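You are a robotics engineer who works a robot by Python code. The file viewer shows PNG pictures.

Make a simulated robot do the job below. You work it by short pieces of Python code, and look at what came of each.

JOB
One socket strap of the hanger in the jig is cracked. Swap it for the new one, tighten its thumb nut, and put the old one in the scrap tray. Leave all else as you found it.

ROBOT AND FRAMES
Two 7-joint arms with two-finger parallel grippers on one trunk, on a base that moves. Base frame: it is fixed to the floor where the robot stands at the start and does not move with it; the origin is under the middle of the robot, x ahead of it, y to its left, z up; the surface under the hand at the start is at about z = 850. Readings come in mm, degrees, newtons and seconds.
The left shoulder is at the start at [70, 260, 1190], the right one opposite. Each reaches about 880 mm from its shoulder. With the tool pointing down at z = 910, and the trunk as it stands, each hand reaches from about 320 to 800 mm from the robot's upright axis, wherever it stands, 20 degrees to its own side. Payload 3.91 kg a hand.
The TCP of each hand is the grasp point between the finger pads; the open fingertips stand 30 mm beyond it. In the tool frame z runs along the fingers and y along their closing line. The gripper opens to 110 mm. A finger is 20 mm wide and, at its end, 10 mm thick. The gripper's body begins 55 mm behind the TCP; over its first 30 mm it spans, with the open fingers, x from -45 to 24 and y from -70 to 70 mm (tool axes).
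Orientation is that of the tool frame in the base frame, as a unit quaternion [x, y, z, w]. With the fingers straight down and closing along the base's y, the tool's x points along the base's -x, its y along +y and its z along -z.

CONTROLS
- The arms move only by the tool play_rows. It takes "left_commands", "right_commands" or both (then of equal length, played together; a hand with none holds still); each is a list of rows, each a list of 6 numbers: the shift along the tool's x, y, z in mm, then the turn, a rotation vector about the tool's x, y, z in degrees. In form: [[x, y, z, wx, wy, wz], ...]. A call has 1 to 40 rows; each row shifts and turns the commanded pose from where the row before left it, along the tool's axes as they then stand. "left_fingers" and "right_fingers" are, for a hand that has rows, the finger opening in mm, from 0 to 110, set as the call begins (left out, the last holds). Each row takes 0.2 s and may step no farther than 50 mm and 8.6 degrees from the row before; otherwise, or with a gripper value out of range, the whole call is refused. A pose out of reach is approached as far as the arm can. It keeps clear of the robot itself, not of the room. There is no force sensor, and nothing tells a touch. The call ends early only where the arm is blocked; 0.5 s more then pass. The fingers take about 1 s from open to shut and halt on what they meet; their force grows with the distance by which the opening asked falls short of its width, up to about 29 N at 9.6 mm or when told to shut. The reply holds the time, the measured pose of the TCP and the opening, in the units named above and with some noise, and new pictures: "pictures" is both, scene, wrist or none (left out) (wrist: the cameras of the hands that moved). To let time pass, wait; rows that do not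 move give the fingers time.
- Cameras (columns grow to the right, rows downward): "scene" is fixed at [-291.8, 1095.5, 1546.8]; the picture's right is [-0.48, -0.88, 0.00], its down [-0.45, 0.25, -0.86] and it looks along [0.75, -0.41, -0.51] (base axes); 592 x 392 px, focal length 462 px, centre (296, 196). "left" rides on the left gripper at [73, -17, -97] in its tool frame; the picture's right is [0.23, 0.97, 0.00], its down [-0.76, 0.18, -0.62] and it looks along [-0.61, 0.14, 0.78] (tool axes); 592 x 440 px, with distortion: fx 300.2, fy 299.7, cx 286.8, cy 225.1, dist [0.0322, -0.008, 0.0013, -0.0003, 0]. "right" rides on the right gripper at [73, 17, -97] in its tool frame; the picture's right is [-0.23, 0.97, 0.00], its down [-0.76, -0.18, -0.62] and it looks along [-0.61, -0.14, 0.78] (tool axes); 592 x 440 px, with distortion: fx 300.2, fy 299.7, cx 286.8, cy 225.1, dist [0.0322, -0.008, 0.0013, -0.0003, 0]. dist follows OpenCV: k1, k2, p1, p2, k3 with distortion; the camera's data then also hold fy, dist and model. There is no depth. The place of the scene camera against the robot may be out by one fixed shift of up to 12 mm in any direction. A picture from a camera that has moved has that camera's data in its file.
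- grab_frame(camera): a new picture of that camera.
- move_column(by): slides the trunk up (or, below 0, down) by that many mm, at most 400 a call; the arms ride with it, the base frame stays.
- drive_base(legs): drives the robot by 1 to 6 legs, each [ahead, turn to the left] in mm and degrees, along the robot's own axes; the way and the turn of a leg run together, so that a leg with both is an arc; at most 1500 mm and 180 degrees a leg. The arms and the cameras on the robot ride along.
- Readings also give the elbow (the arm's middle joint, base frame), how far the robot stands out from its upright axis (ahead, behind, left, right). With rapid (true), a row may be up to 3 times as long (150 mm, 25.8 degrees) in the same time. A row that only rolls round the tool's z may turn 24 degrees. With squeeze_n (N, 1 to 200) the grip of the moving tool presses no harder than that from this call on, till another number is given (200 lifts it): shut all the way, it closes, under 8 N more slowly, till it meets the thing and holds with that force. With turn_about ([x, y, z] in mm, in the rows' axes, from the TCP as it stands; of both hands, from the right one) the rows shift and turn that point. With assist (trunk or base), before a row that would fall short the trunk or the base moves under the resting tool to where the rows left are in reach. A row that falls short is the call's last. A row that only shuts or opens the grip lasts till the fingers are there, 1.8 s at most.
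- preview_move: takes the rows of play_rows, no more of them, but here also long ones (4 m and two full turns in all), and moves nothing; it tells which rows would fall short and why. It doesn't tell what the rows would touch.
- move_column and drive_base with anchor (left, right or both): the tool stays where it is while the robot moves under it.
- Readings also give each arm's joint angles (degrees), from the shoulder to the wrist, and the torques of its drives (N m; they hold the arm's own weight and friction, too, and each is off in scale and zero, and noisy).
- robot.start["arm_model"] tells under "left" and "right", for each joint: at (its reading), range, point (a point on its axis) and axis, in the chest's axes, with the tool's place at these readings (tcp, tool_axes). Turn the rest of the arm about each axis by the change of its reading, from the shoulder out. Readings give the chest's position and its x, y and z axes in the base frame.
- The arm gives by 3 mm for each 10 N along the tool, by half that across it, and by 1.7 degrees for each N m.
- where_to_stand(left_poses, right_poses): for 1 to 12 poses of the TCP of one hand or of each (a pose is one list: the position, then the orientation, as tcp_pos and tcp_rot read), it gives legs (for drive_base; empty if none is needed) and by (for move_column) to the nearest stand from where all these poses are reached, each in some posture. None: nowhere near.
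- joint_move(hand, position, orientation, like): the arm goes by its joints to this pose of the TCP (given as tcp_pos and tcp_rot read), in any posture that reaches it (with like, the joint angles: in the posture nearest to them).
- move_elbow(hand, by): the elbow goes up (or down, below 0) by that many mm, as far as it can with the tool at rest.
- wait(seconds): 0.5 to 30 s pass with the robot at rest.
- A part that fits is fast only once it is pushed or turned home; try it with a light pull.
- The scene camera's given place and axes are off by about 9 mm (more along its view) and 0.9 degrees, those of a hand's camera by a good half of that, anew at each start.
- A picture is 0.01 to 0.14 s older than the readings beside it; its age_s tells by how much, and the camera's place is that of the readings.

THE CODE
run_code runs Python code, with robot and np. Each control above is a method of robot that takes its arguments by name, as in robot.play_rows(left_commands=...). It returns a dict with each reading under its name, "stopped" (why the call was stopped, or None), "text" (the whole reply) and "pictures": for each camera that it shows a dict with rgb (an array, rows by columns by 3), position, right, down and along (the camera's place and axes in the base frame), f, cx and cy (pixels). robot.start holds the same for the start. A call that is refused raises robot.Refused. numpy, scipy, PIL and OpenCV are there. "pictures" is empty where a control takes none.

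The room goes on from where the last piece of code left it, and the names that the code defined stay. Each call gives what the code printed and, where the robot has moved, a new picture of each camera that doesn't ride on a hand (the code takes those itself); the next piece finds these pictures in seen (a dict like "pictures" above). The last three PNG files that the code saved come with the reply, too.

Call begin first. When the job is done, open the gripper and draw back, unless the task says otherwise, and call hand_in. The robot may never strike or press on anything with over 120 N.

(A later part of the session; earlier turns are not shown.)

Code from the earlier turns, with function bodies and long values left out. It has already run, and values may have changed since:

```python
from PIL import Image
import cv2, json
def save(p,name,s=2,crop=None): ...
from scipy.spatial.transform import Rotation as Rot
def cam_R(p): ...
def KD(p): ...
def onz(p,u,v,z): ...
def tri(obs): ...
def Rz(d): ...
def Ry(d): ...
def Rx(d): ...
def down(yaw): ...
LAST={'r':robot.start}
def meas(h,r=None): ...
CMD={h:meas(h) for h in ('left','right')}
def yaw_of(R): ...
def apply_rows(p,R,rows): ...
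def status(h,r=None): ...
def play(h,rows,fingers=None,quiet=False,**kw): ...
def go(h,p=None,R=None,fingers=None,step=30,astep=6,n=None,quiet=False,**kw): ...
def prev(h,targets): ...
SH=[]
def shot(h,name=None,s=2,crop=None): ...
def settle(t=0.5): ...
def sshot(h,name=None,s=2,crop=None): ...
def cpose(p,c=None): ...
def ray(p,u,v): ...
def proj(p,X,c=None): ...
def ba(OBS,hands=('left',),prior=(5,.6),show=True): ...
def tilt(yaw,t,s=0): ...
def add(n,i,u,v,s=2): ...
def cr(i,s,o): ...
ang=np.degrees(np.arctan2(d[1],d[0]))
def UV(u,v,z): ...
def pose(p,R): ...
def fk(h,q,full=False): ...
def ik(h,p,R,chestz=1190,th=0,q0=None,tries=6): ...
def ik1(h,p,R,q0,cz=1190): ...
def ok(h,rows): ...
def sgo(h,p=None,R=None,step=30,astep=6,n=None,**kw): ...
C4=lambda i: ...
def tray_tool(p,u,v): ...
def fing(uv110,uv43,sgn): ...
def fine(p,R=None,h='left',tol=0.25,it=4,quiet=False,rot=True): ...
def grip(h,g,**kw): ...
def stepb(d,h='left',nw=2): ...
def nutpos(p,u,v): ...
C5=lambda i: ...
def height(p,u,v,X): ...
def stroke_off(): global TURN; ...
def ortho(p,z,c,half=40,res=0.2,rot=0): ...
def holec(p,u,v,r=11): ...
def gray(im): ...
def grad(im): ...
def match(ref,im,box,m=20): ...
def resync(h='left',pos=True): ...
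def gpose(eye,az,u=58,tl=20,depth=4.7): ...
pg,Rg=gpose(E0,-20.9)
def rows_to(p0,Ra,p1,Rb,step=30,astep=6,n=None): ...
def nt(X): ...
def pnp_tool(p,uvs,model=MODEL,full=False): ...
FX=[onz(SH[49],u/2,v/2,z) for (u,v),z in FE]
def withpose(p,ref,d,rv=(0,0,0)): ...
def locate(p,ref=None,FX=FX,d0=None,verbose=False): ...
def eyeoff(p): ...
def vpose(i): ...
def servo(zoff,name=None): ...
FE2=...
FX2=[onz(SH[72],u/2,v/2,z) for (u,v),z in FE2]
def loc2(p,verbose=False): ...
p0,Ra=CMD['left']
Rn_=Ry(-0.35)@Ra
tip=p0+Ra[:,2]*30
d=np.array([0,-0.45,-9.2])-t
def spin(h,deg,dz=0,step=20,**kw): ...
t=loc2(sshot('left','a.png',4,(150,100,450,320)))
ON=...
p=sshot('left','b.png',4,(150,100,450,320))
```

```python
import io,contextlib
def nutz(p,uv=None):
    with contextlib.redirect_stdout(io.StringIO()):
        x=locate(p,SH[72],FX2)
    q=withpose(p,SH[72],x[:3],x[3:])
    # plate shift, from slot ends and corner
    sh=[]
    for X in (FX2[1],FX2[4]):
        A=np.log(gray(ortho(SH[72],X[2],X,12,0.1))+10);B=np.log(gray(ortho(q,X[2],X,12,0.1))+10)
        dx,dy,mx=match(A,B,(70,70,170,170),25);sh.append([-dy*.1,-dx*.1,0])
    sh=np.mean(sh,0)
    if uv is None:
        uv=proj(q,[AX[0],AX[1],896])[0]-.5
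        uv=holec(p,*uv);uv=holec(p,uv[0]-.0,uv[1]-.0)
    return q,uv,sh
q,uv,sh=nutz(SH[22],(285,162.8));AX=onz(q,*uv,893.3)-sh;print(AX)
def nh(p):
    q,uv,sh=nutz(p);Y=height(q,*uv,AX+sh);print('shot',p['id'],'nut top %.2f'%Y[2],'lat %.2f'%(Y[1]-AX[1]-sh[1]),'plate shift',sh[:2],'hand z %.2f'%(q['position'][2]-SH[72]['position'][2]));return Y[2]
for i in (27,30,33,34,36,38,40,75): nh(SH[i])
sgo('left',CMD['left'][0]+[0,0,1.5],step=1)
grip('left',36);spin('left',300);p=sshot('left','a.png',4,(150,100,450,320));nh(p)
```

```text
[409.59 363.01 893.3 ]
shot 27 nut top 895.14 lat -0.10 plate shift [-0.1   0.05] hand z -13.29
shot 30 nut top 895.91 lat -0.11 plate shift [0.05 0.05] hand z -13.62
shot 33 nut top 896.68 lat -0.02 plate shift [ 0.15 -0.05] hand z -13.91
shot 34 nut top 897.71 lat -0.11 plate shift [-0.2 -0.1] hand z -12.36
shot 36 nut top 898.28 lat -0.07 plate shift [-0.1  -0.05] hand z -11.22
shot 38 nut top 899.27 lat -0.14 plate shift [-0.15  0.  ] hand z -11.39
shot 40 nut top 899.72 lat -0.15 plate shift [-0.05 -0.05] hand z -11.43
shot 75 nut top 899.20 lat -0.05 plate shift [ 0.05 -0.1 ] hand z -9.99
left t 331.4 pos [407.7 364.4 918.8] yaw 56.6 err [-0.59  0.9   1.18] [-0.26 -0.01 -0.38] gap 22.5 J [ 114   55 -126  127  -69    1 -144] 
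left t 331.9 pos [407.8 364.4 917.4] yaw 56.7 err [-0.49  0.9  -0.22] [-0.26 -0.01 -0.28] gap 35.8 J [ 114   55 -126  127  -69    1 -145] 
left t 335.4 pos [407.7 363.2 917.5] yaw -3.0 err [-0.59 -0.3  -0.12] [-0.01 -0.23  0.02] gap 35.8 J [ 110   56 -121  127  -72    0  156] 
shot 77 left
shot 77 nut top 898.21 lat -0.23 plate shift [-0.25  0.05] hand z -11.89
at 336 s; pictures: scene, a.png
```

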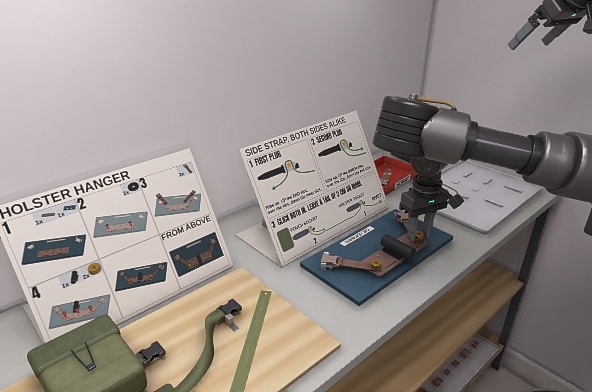

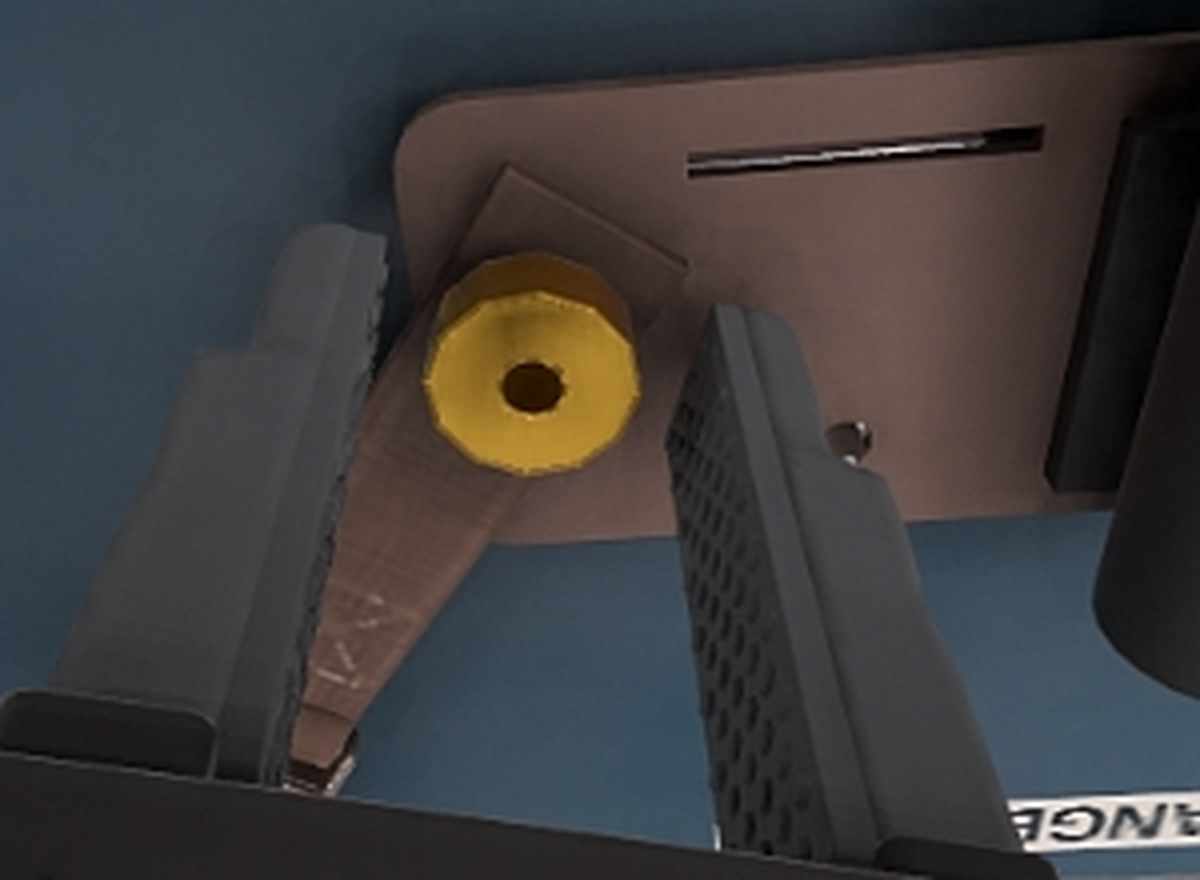

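```python
sgo('left',CMD['left'][0]+[0,0,-1.3],step=1)
for k in range(3):
    grip('left',0)
    spin('left',-300,dz=-0.8);ON+=300;print(LAST['r']['left_joint torques'])
    grip('left',36,quiet=True);spin('left',300,quiet=True);p=sshot('left','a.png',4,(150,100,450,320));z=nh(p);print(ON,holec(p,283,198))
```

```text
left t 336.3 pos [407.5 363.1 917.4] yaw -3.2 err [-0.79 -0.4   1.08] [-0.01 -0.23 -0.21] gap 35.8 J [ 110   56 -121  127  -72    0  156] 
left t 337.1 pos [408.5 362.8 917. ] yaw -3.2 err [ 0.21 -0.7   0.68] [-0.01 -0.23 -0.21] gap 22.6 J [ 110   56 -121  127  -72    0  156] 
left t 344.7 pos [408.8 364.6 916.6] yaw 57.1 err [0.51 1.1  1.08] [-0.36 -0.06  0.07] gap 22.5 J [ 114   54 -128  127  -68    1 -144] 
[12.28, -5.0, 7.99, -1.49, -0.12, 0.02, 0.22]
shot 78 left
shot 78 nut top 897.51 lat -0.21 plate shift [-0.2  0.1] hand z -13.68
600 (np.float64(283.5802297939778), np.float64(200.32468304278922))
left t 350.0 pos [407.9 364.9 915.1] yaw -3.2 err [-0.39  1.4  -0.42] [ 0.11 -0.35 -0.21] gap 21.4 J [ 111   55 -122  127  -71    0  156] 
left t 357.6 pos [407. 364. 914.] yaw 56.7 err [-1.29  0.5  -0.72] [ 0.06 -0.36 -0.28] gap 21.4 J [ 113   54 -126  128  -68    0 -144] 
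[12.97, -3.17, 7.52, -1.1, -0.3, -0.2, 0.15]
shot 79 left
shot 79 nut top 896.59 lat -0.30 plate shift [-0.3  0. ] hand z -13.91
900 (np.float64(282.9753273154086), np.float64(199.20692868033203))
left t 362.9 pos [407.9 364.7 914.6] yaw -3.0 err [-0.39  1.2  -0.12] [ 0.11 -0.12  0.02] gap 22.7 J [ 111   55 -122  127  -71    0  156] 
left t 370.6 pos [408.  364.1 914. ] yaw 57.0 err [-0.29  0.6   0.08] [-0.16  0.05 -0.03] gap 22.7 J [ 114   54 -128  127  -68    1 -144] 
[11.91, -5.31, 7.51, -1.46, -0.1, -0.11, 0.34]
shot 80 left
shot 80 nut top 895.74 lat -0.16 plate shift [-0.15  0.  ] hand z -15.41
1200 (np.float64(283.48162178014564), np.float64(199.58939830881275))
at 375 s; pictures: scene, a.png
```

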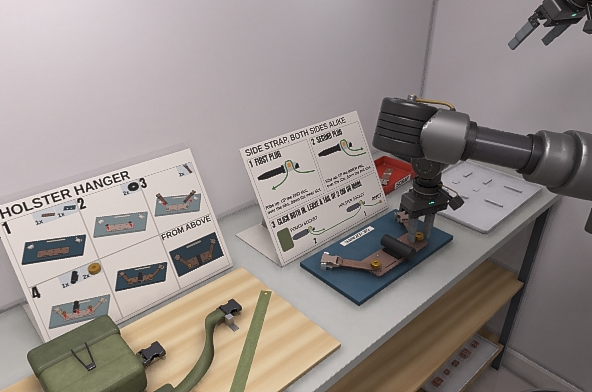

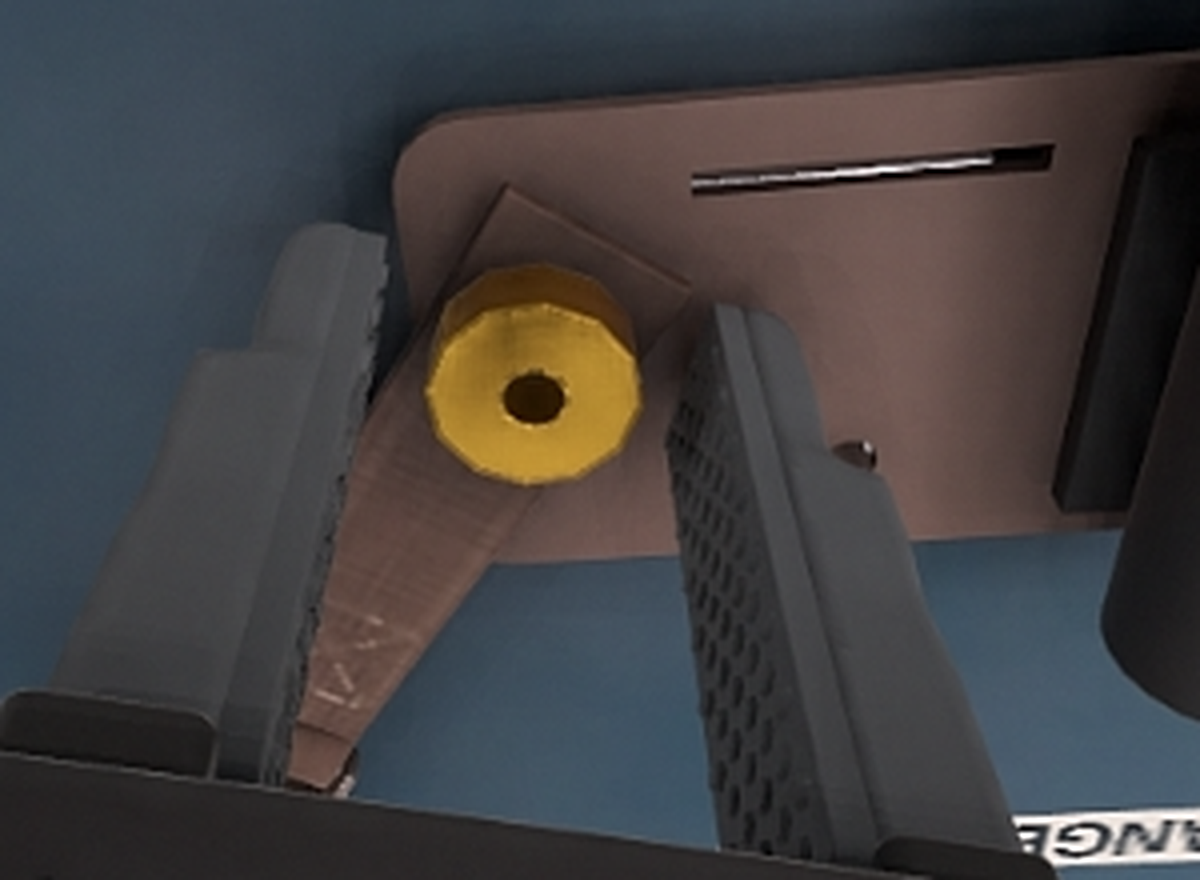

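```python
sgo('left',CMD['left'][0]+[0.1,-0.3,0.6])
grip('left',0)
def tq(): 
    r=LAST['r'];return r['left_joint torques'][6],r['left_finger_gap'],round(((yaw_of(meas('left')[1])-yaw_of(CMD['left'][1]))+180)%360-180,1)
for k in range(5):
    spin('left',-60,dz=-0.2 if k<4 else 0,quiet=True);ON+=60;print(ON,tq())
grip('left',36,quiet=True);spin('left',300,quiet=True);p=sshot('left','a.png',4,(150,100,450,320));z=nh(p);print(ON,holec(p,283,198))
```

```text
left t 375.8 pos [407.8 364.2 914.5] yaw -3.2 err [-0.57  1.   -0.02] [ 0.11 -0.35 -0.21] gap 35.6 J [ 109   56 -120  127  -72   -1  155] 
left t 376.6 pos [408.  364.  914.4] yaw -3.2 err [-0.37  0.8  -0.12] [-0.01 -0.34 -0.21] gap 23.0 J [ 109   56 -120  127  -72   -1  155] 
1260 (0.23, 23.0, np.float64(-0.3))
1320 (0.28, 23.0, np.float64(-0.3))
1380 (0.13, 22.9, np.float64(0.3))
1440 (0.21, 22.9, np.float64(-0.1))
1500 (0.24, 22.9, np.float64(-0.0))
shot 81 left
shot 81 nut top 894.99 lat -0.24 plate shift [-0.35  0.  ] hand z -15.21
1500 (np.float64(283.39997722614436), np.float64(198.3014575267593))
at 390 s; pictures: scene, a.png
```

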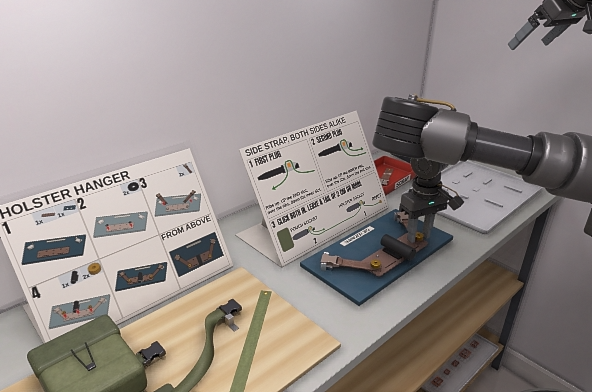

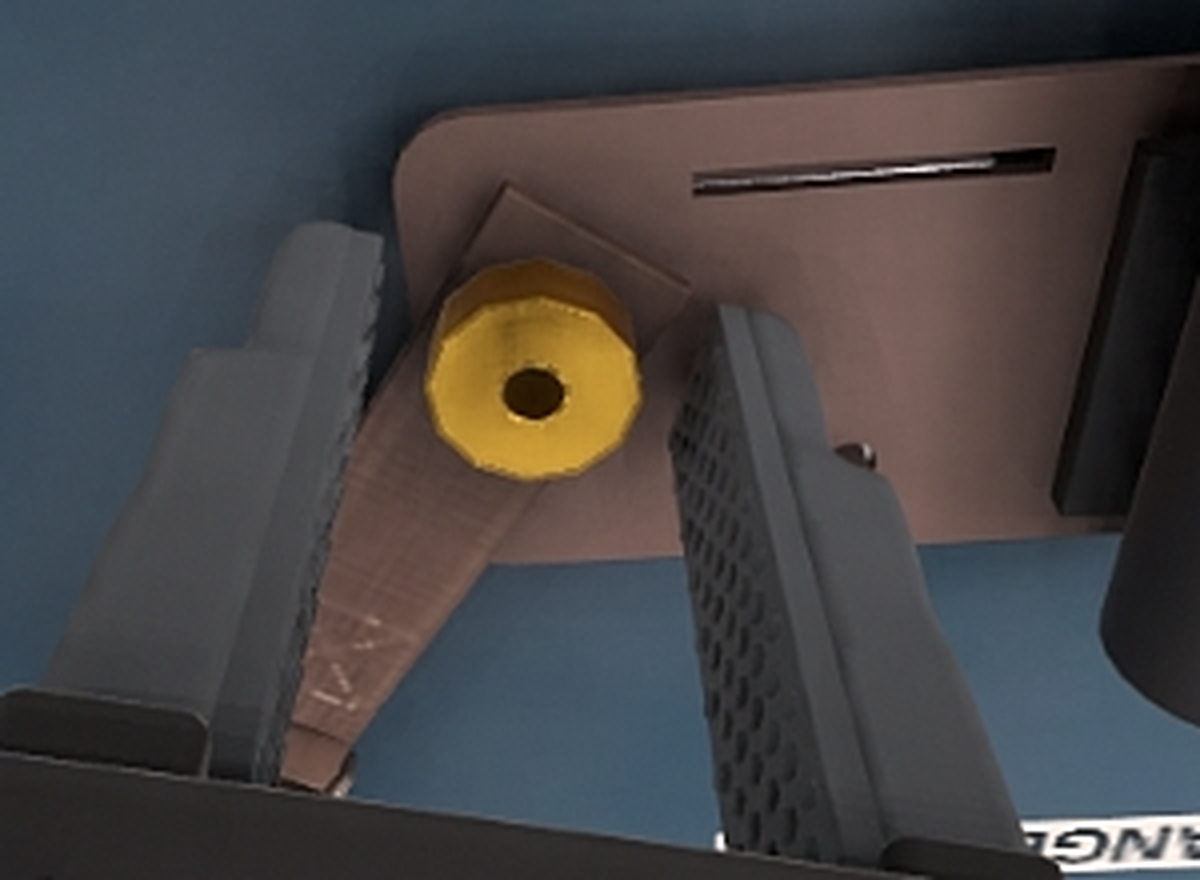

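```python
grip('left',0)
def tqa(n=3):
    v=[LAST['r']['left_joint torques'][6]]
    for i in range(n-1): settle();v.append(LAST['r']['left_joint torques'][6])
    return round(float(np.mean(v)),2),v,tq()[1:]
print(tqa())
crops=[]
def crop():
    r=robot.grab_frame(camera='left');im=Image.fromarray(np.asarray(r['pictures']['left']['rgb']).astype(np.uint8)).crop((238,153,328,233)).resize((360,320),Image.LANCZOS);crops.append(np.array(im))
def montage(name,cols=4):
    c=crops+[np.zeros_like(crops[0])]*((-len(crops))%cols)
    Image.fromarray(np.vstack([np.hstack(c[i:i+cols]) for i in range(0,len(c),cols)])).save(name)
crop()
used=0
for k,st in enumerate([60,40,20,20,20,20,20,20,20,20,20,20]):
    spin('left',-st,dz=-0.1 if k<5 else 0,step=7,quiet=True);ON+=st;used+=st;t=tqa();print(ON,t);crop()
    if t[0]<0.0 or abs(t[2][1])>1.2: break
montage('a.png');status('left')
```

```text
left t 391.1 pos [407.6 364.6 913.5] yaw -2.9 err [-0.77  1.4  -0.22] [-0.12 -0.23  0.14] gap 21.2 J [ 110   56 -122  127  -71    0  156] 
(0.24, [0.32, 0.16, 0.23], (21.2, np.float64(0.1)))
1560 (0.24, [0.15, 0.27, 0.31], (21.2, np.float64(-0.2)))
1600 (0.23, [0.17, 0.28, 0.25], (21.2, np.float64(-0.1)))
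1620 (0.24, [0.19, 0.26, 0.26], (21.2, np.float64(-0.1)))
1640 (0.25, [0.25, 0.24, 0.25], (21.2, np.float64(-0.1)))
1660 (0.24, [0.16, 0.27, 0.29], (21.2, np.float64(0.2)))
1680 (0.28, [0.29, 0.34, 0.22], (21.2, np.float64(-0.1)))
1700 (0.23, [0.16, 0.26, 0.26], (21.2, np.float64(0.2)))
1720 (0.22, [0.19, 0.23, 0.24], (21.2, np.float64(0.0)))
1740 (0.2, [0.11, 0.21, 0.28], (21.2, np.float64(-0.1)))
1760 (0.23, [0.14, 0.25, 0.3], (21.2, np.float64(-0.1)))
1780 (0.23, [0.12, 0.27, 0.3], (21.2, np.float64(0.1)))
1800 (0.22, [0.14, 0.3, 0.21], (21.2, np.float64(0.3)))
left t 418.4 pos [408.2 364.1 913.9] yaw 57.3 err [-0.17  0.9   0.68] [0.   0.   0.33] gap 21.2 J [ 113   54 -127  127  -68    0 -144]
at 418 s; pictures: scene, a.png
```

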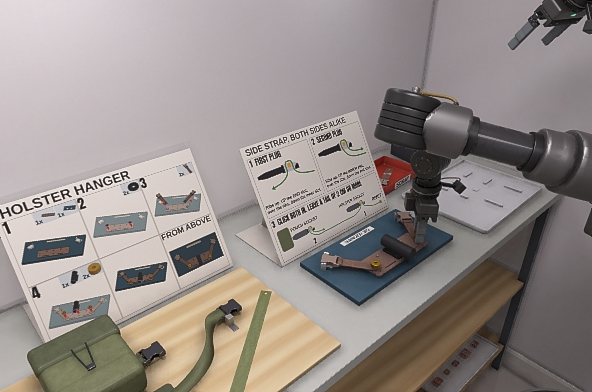

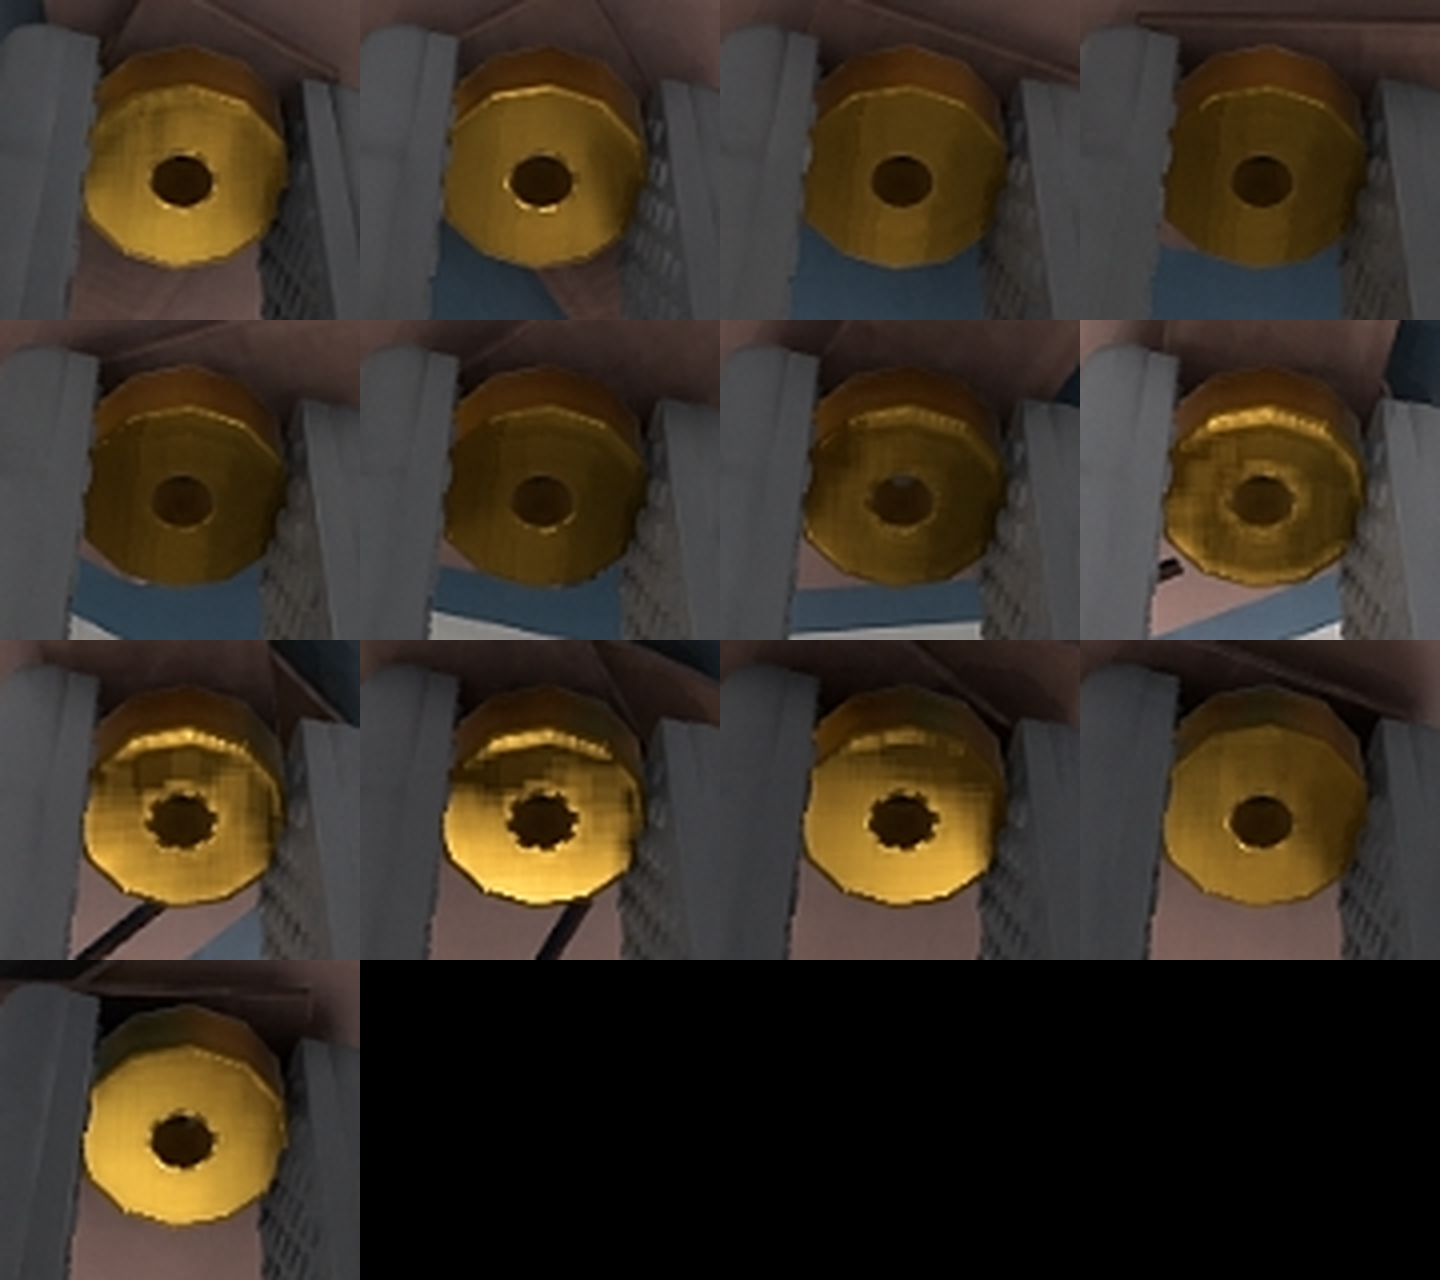

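```python
grip('left',36,quiet=True);spin('left',300,quiet=True);p=sshot('left','a.png',4,(150,100,450,320));z=nh(p);print(ON,holec(p,283,198))
grip('left',0);crops=[];crop();used=0
for k,st in enumerate([15]*11):
    spin('left',-st,step=5,quiet=True);ON+=st;used+=st;t0=tq();t=tqa(2);print(ON,t0,t);crop()
    if t0[0]<-0.05 or abs(t[2][1])>1.2: break
montage('b.png');status('left')
```

```text
shot 82 left
shot 82 nut top 894.24 lat -0.19 plate shift [-0.25 -0.05] hand z -15.86
1800 (np.float64(284.88823246878), np.float64(198.43491834774255))
left t 423.7 pos [408.4 363.1 913.9] yaw -3.0 err [ 0.03 -0.1   0.68] [-0.11  0.    0.02] gap 22.6 J [ 110   55 -122  127  -71    0  156] 
1815 (0.04, 22.6, np.float64(0.3)) (0.07, [0.04, 0.1], (22.6, np.float64(0.2)))
1830 (0.0, 22.6, np.float64(0.2)) (0.07, [0.0, 0.15], (22.6, np.float64(-0.1)))
1845 (-0.08, 22.6, np.float64(0.2)) (0.04, [-0.08, 0.16], (22.6, np.float64(0.1)))
left t 428.3 pos [408.7 363.5 913.8] yaw -47.9 err [0.33 0.3  0.58] [-0.15 -0.06  0.1 ] gap 22.6 J [ 111   55 -122  127  -71    0  111]
at 428 s; pictures: scene, a.png, b.png
```

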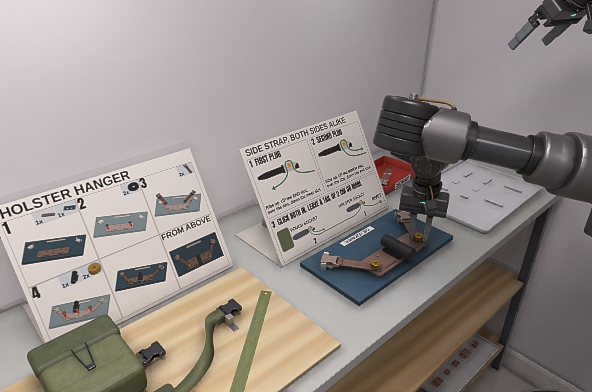

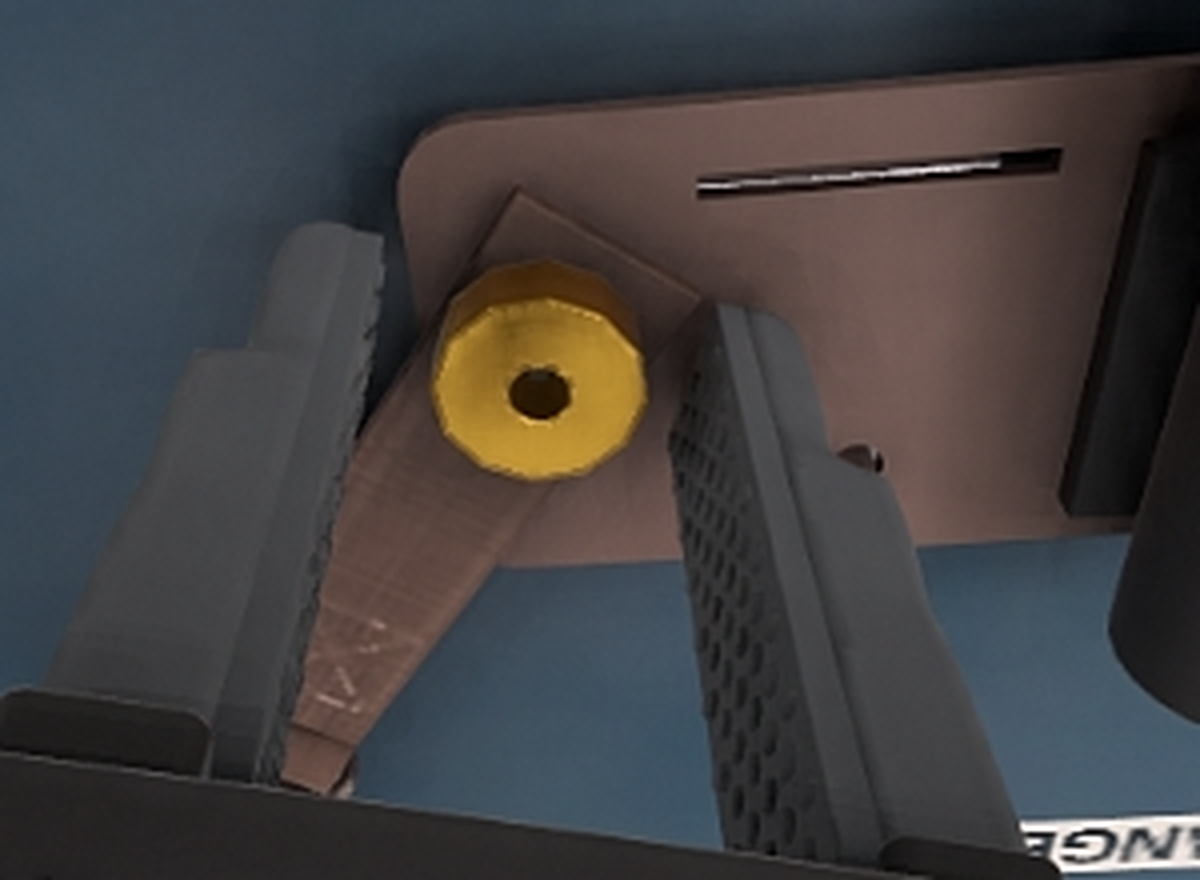

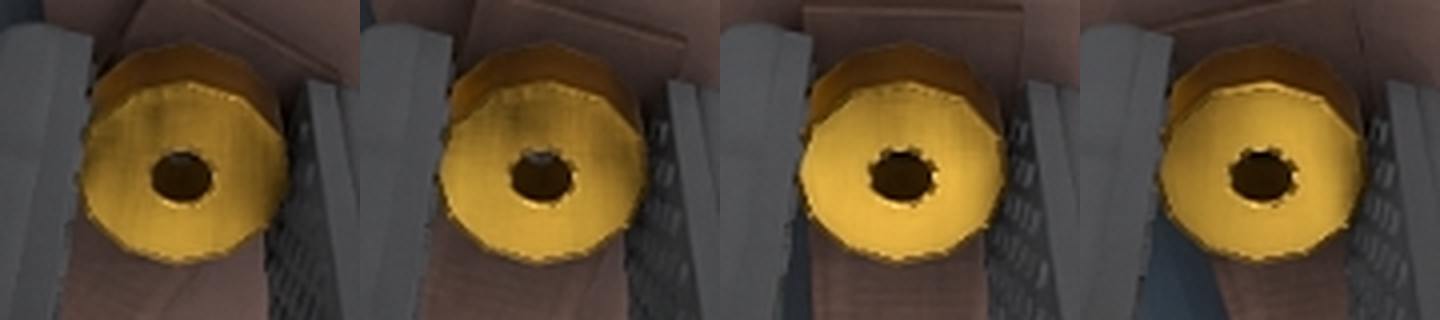

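```python
crops=[];crop()
for k in range(7):
    spin('left',-8,step=4,quiet=True);ON+=8;used+=8;t0=tq();t=tqa(2);print(ON,t0,t);crop()
    if t0[0]<-0.22 or abs(t[2][1])>1.2 or abs(t0[1]-22.6)>0.3: break
montage('b.png');status('left');shot('left','a.png',2)
```

```text
1853 (0.02, 22.6, np.float64(0.5)) (0.07, [0.02, 0.11], (22.6, np.float64(0.1)))
1861 (-0.04, 23.1, np.float64(0.7)) (-0.01, [-0.04, 0.03], (23.1, np.float64(0.4)))
left t 430.6 pos [408.4 363.2 913.8] yaw -63.6 err [0.03 0.   0.58] [ 0.1  -0.06  0.4 ] gap 23.1 J [ 111   55 -123  127  -70    0   95] 
shot 83 left
at 431 s; pictures: scene, b.png, a.png
```

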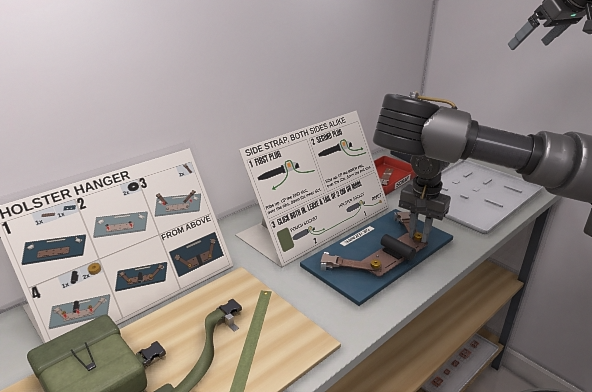

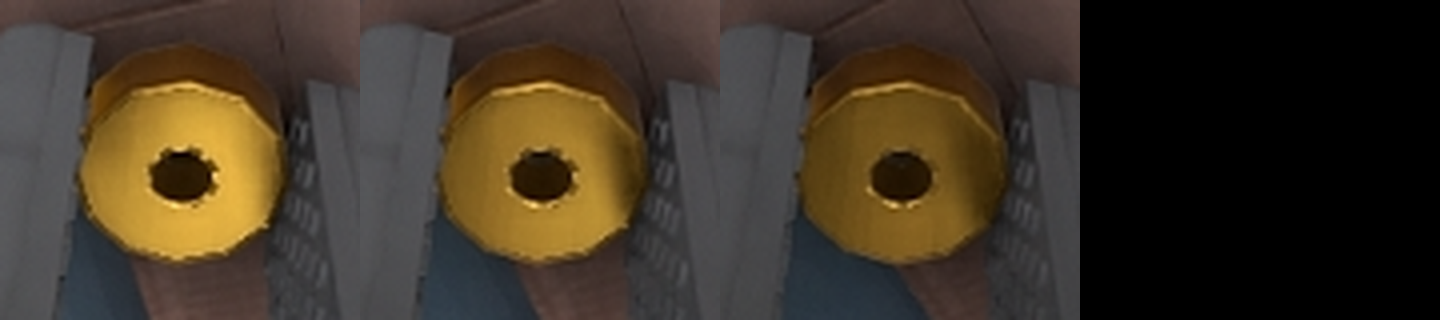

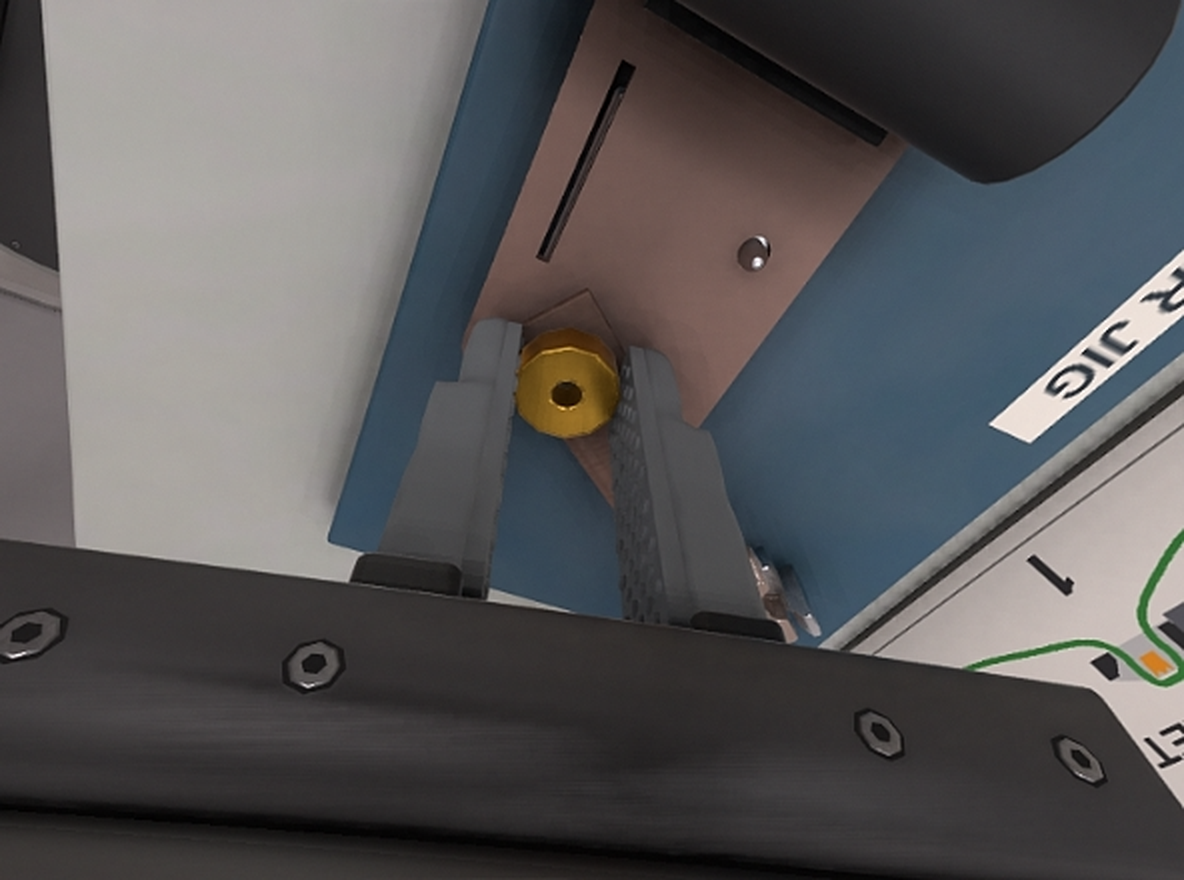

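```python
def phase(p):
    uv=holec(p,283,198);c=onz(p,*uv,893.3)
    o,_=cpose(p);a0=np.degrees(np.arctan2(*(c-o)[[1,0]]))
    th=np.radians(np.arange(a0-60,a0+60,1.));rr=np.arange(10,13.5,.05)
    X=np.stack([c[0]+np.outer(np.cos(th),rr).ravel(),c[1]+np.outer(np.sin(th),rr).ravel(),np.full(th.size*rr.size,893.3)],1)
    uvs=(proj(p,X)-.5).astype(np.float32).reshape(th.size,rr.size,2)
    im=np.asarray(p['rgb']).astype(np.float32);y=(im[...,1]-im[...,2])/(im.sum(2)+30)
    v=cv2.remap(y,uvs[...,0],uvs[...,1],cv2.INTER_LINEAR)
    hi=v[:,:8].mean(1,keepdims=True);lo=v[:,-8:].mean(1,keepdims=True)
    r=10+np.clip((v-lo)/(hi-lo),0,1).sum(1)*.05
    A=np.stack([np.cos(12*th),np.sin(12*th),th*0+1,np.cos(th),np.sin(th),np.cos(2*th),np.sin(2*th)],1);k=np.linalg.lstsq(A,r,rcond=None)[0]
    return round(np.degrees(np.arctan2(k[1],k[0]))/12%30,1),round(np.hypot(k[0],k[1]),2)
print([phase(SH[i]) for i in (23,24,27,80,81,82,83)])
crops=[];crop()
for k in range(7):
    spin('left',-6,step=3,quiet=True);ON+=6;used+=6;t0=tq();t=tqa(2);p=shot('left');print(ON,t0,t,'yaw mod30 %.1f'%(yaw_of(meas('left')[1])%30),phase(p));crop()
    if t0[0]<-0.35 or abs(t[2][1])>1.5: break
montage('b.png');status('left')
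```

```text
[(np.float64(13.9), np.float64(0.1)), (np.float64(12.9), np.float64(0.08)), (np.float64(14.1), np.float64(0.1)), (np.float64(4.3), np.float64(0.09)), (np.float64(5.2), np.float64(0.09)), (np.float64(4.6), np.float64(0.07)), (np.float64(5.6), np.float64(0.1))]
shot 84 left
1867 (-0.01, 23.1, np.float64(0.6)) (0.04, [-0.01, 0.08], (23.1, np.float64(0.2))) yaw mod30 20.2 (np.float64(1.6), np.float64(0.09))
shot 85 left
1873 (0.07, 23.2, np.float64(0.2)) (0.08, [0.07, 0.08], (23.2, np.float64(0.2))) yaw mod30 14.2 (np.float64(29.5), np.float64(0.1))
shot 86 left
1879 (0.08, 23.1, np.float64(0.4)) (0.12, [0.08, 0.16], (23.1, np.float64(0.4))) yaw mod30 8.4 (np.float64(28.8), np.float64(0.12))
shot 87 left
1885 (0.2, 22.3, np.float64(0.3)) (0.22, [0.2, 0.23], (22.3, np.float64(0.3))) yaw mod30 2.3 (np.float64(27.8), np.float64(0.13))
shot 88 left
1891 (0.25, 21.6, np.float64(0.0)) (0.29, [0.25, 0.33], (21.6, np.float64(0.0))) yaw mod30 26.0 (np.float64(28.3), np.float64(0.1))
shot 89 left
1897 (-0.02, 21.3, np.float64(0.5)) (-0.01, [-0.02, 0.01], (21.3, np.float64(0.3))) yaw mod30 20.3 (np.float64(27.8), np.float64(0.12))
shot 90 left
1903 (-0.04, 21.3, np.float64(0.7)) (0.05, [-0.04, 0.14], (21.3, np.float64(0.3))) yaw mod30 14.3 (np.float64(22.7), np.float64(0.12))
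left t 439.4 pos [407.6 365.  913.3] yaw -105.7 err [-0.77  1.8   0.08] [-0.09 -0.07  0.31] gap 21.3 J [ 111   55 -123  127  -70    0   53]
at 439 s; pictures: scene, b.png
```

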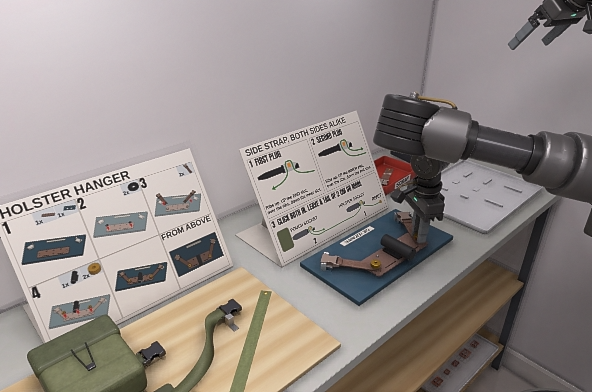

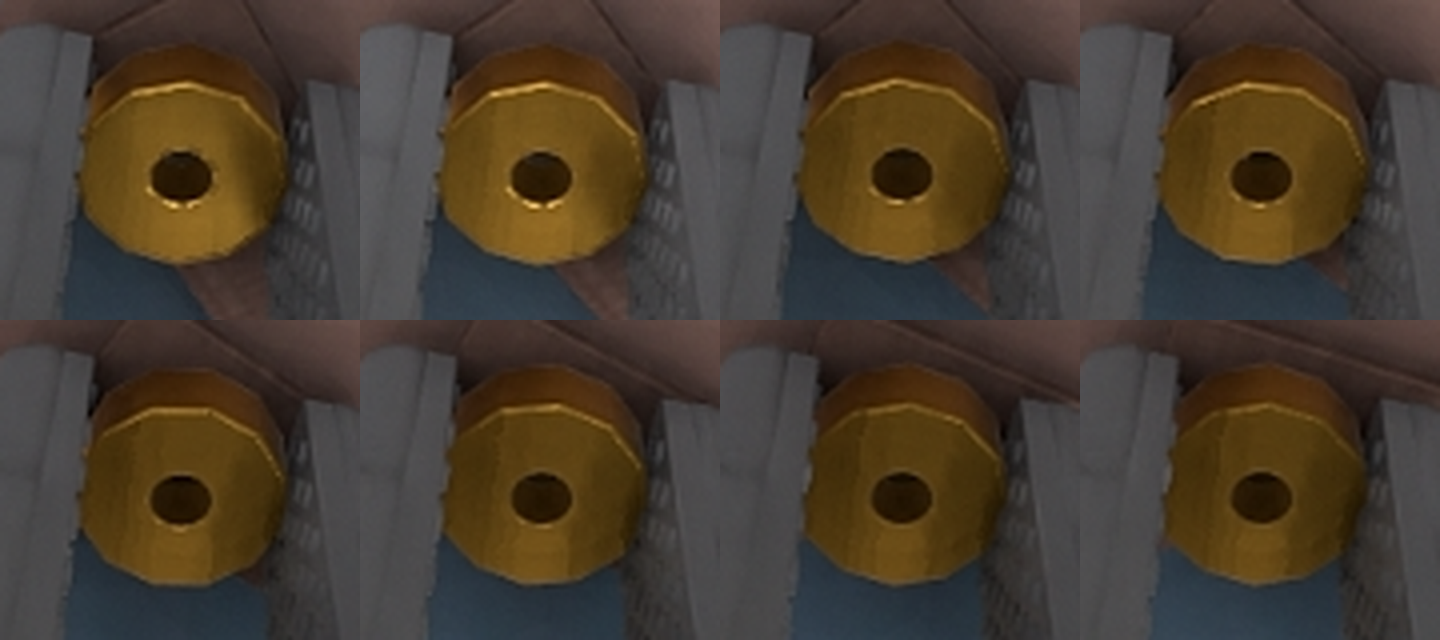

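```python
for k in range(10):
    spin('left',-6,step=3,quiet=True);ON+=6;used+=6;t0=tq();settle();p=shot('left');print(ON,t0,'yaw mod30 %.1f'%(yaw_of(meas('left')[1])%30),phase(p))
    if t0[0]<-0.35 or abs(t0[2])>1.8: break
save(p,'a.png',2);status('left')
```

```text
shot 91 left
1909 (-0.11, 21.3, np.float64(0.7)) yaw mod30 8.4 (np.float64(16.8), np.float64(0.11))
shot 92 left
1915 (-0.13, 21.3, np.float64(0.7)) yaw mod30 2.3 (np.float64(10.9), np.float64(0.12))
shot 93 left
1921 (-0.14, 21.3, np.float64(0.9)) yaw mod30 26.5 (np.float64(3.9), np.float64(0.13))
shot 94 left
1927 (-0.22, 21.3, np.float64(0.9)) yaw mod30 20.6 (np.float64(28.5), np.float64(0.16))
shot 95 left
1933 (-0.18, 21.5, np.float64(0.8)) yaw mod30 14.2 (np.float64(23.5), np.float64(0.13))
shot 96 left
1939 (-0.17, 21.5, np.float64(0.8)) yaw mod30 8.5 (np.float64(17.2), np.float64(0.12))
shot 97 left
1945 (-0.23, 21.5, np.float64(0.8)) yaw mod30 2.3 (np.float64(11.3), np.float64(0.11))
shot 98 left
1951 (-0.18, 21.5, np.float64(0.8)) yaw mod30 26.3 (np.float64(5.3), np.float64(0.11))
shot 99 left
1957 (-0.26, 21.8, np.float64(0.7)) yaw mod30 20.3 (np.float64(28.3), np.float64(0.11))
shot 100 left
1963 (-0.25, 21.8, np.float64(0.9)) yaw mod30 14.6 (np.float64(24.5), np.float64(0.1))
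left t 451.3 pos [407.7 365.1 913.2] yaw -165.4 err [-0.67  1.9  -0.02] [-0.1  -0.13  0.59] gap 21.8 J [ 112   55 -124  127  -70    0   -7]
at 451 s; pictures: scene, a.png
```

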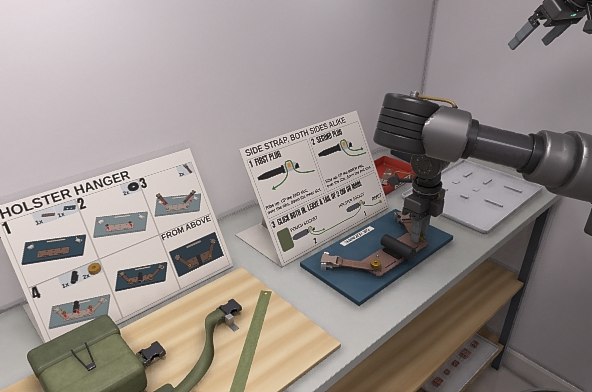

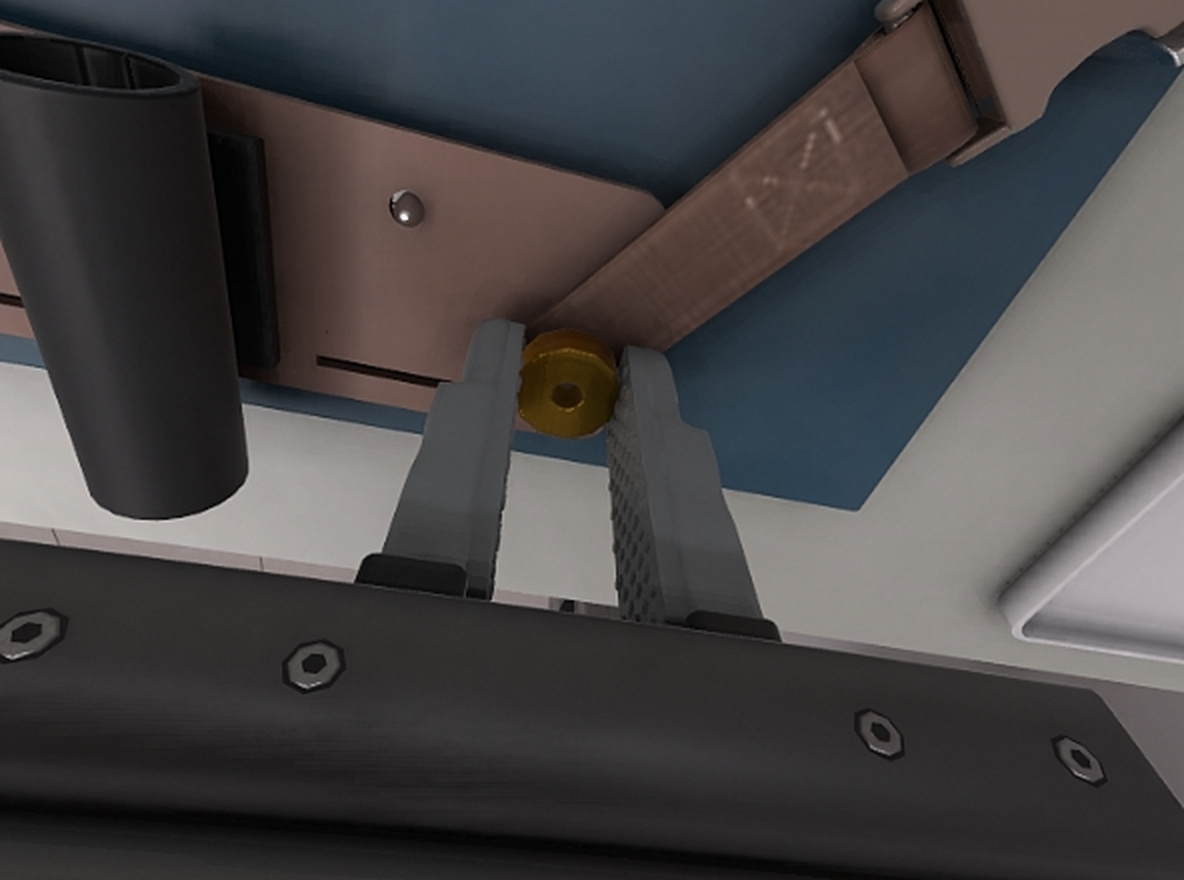

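```python
grip('left',40);settle()
spin('left',163);p=sshot('left','a.png',4,(150,100,450,320));nh(p)
sgo('left',CMD['left'][0]+[0,0,45],step=12)
sgo('left',pg+[0,0,45],Rg,fingers=44);p=sshot('left','b.png',2)
FXb=FX;FX_=[FX[i] for i in (0,2,3,4,5,6)]
def vp2(i):
    x=locate(SH[i],SH[49],FX_);return withpose(SH[i],SH[49],x[:3],x[3:])
Image.fromarray(np.hstack([ortho(vp2(47),882,UV(55,20,0),85,0.17,ang)[:,150:850],ortho(vp2(p['id']),882,UV(55,20,0),85,0.17,ang)[:,150:850]])).save('c.png')
```

```text
left t 452.1 pos [407.8 365.3 913. ] yaw -166.0 err [-0.57  2.1  -0.22] [-0.1  -0.13  0.01] gap 39.8 J [ 112   55 -124  127  -70    0   -8] 
left t 454.8 pos [407.6 363.2 913.4] yaw -2.9 err [-0.77  0.    0.18] [-0.   -0.11  0.14] gap 39.8 J [ 110   55 -122  127  -71    0  156] 
shot 101 left
shot 101 nut top 893.88 lat -0.14 plate shift [-0.3  0. ] hand z -15.32
left t 456.7 pos [407.  365.3 958.8] yaw -2.9 err [-1.37  2.1   0.58] [-0.01 -0.34  0.14] gap 39.8 J [ 116   56 -119  129  -76    7  157] 
left t 458.2 pos [471.3 339.  949.7] yaw -20.6 err [-0.9   0.34 -1.25] [0.   0.01 0.31] gap 43.6 J [ 113   32 -130  100  -76   28  128] 
shot 102 left
shot 47 offset uvz [-0.12 -0.93 43.69] rot [ 0.04 -0.07 -0.02] n 6 res 0.20
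shot 102 offset uvz [ 0.89  0.09 43.38] rot [ 0.01 -0.18  0.4 ] n 6 res 0.33
at 459 s; pictures: scene, a.png, b.png, c.png
```

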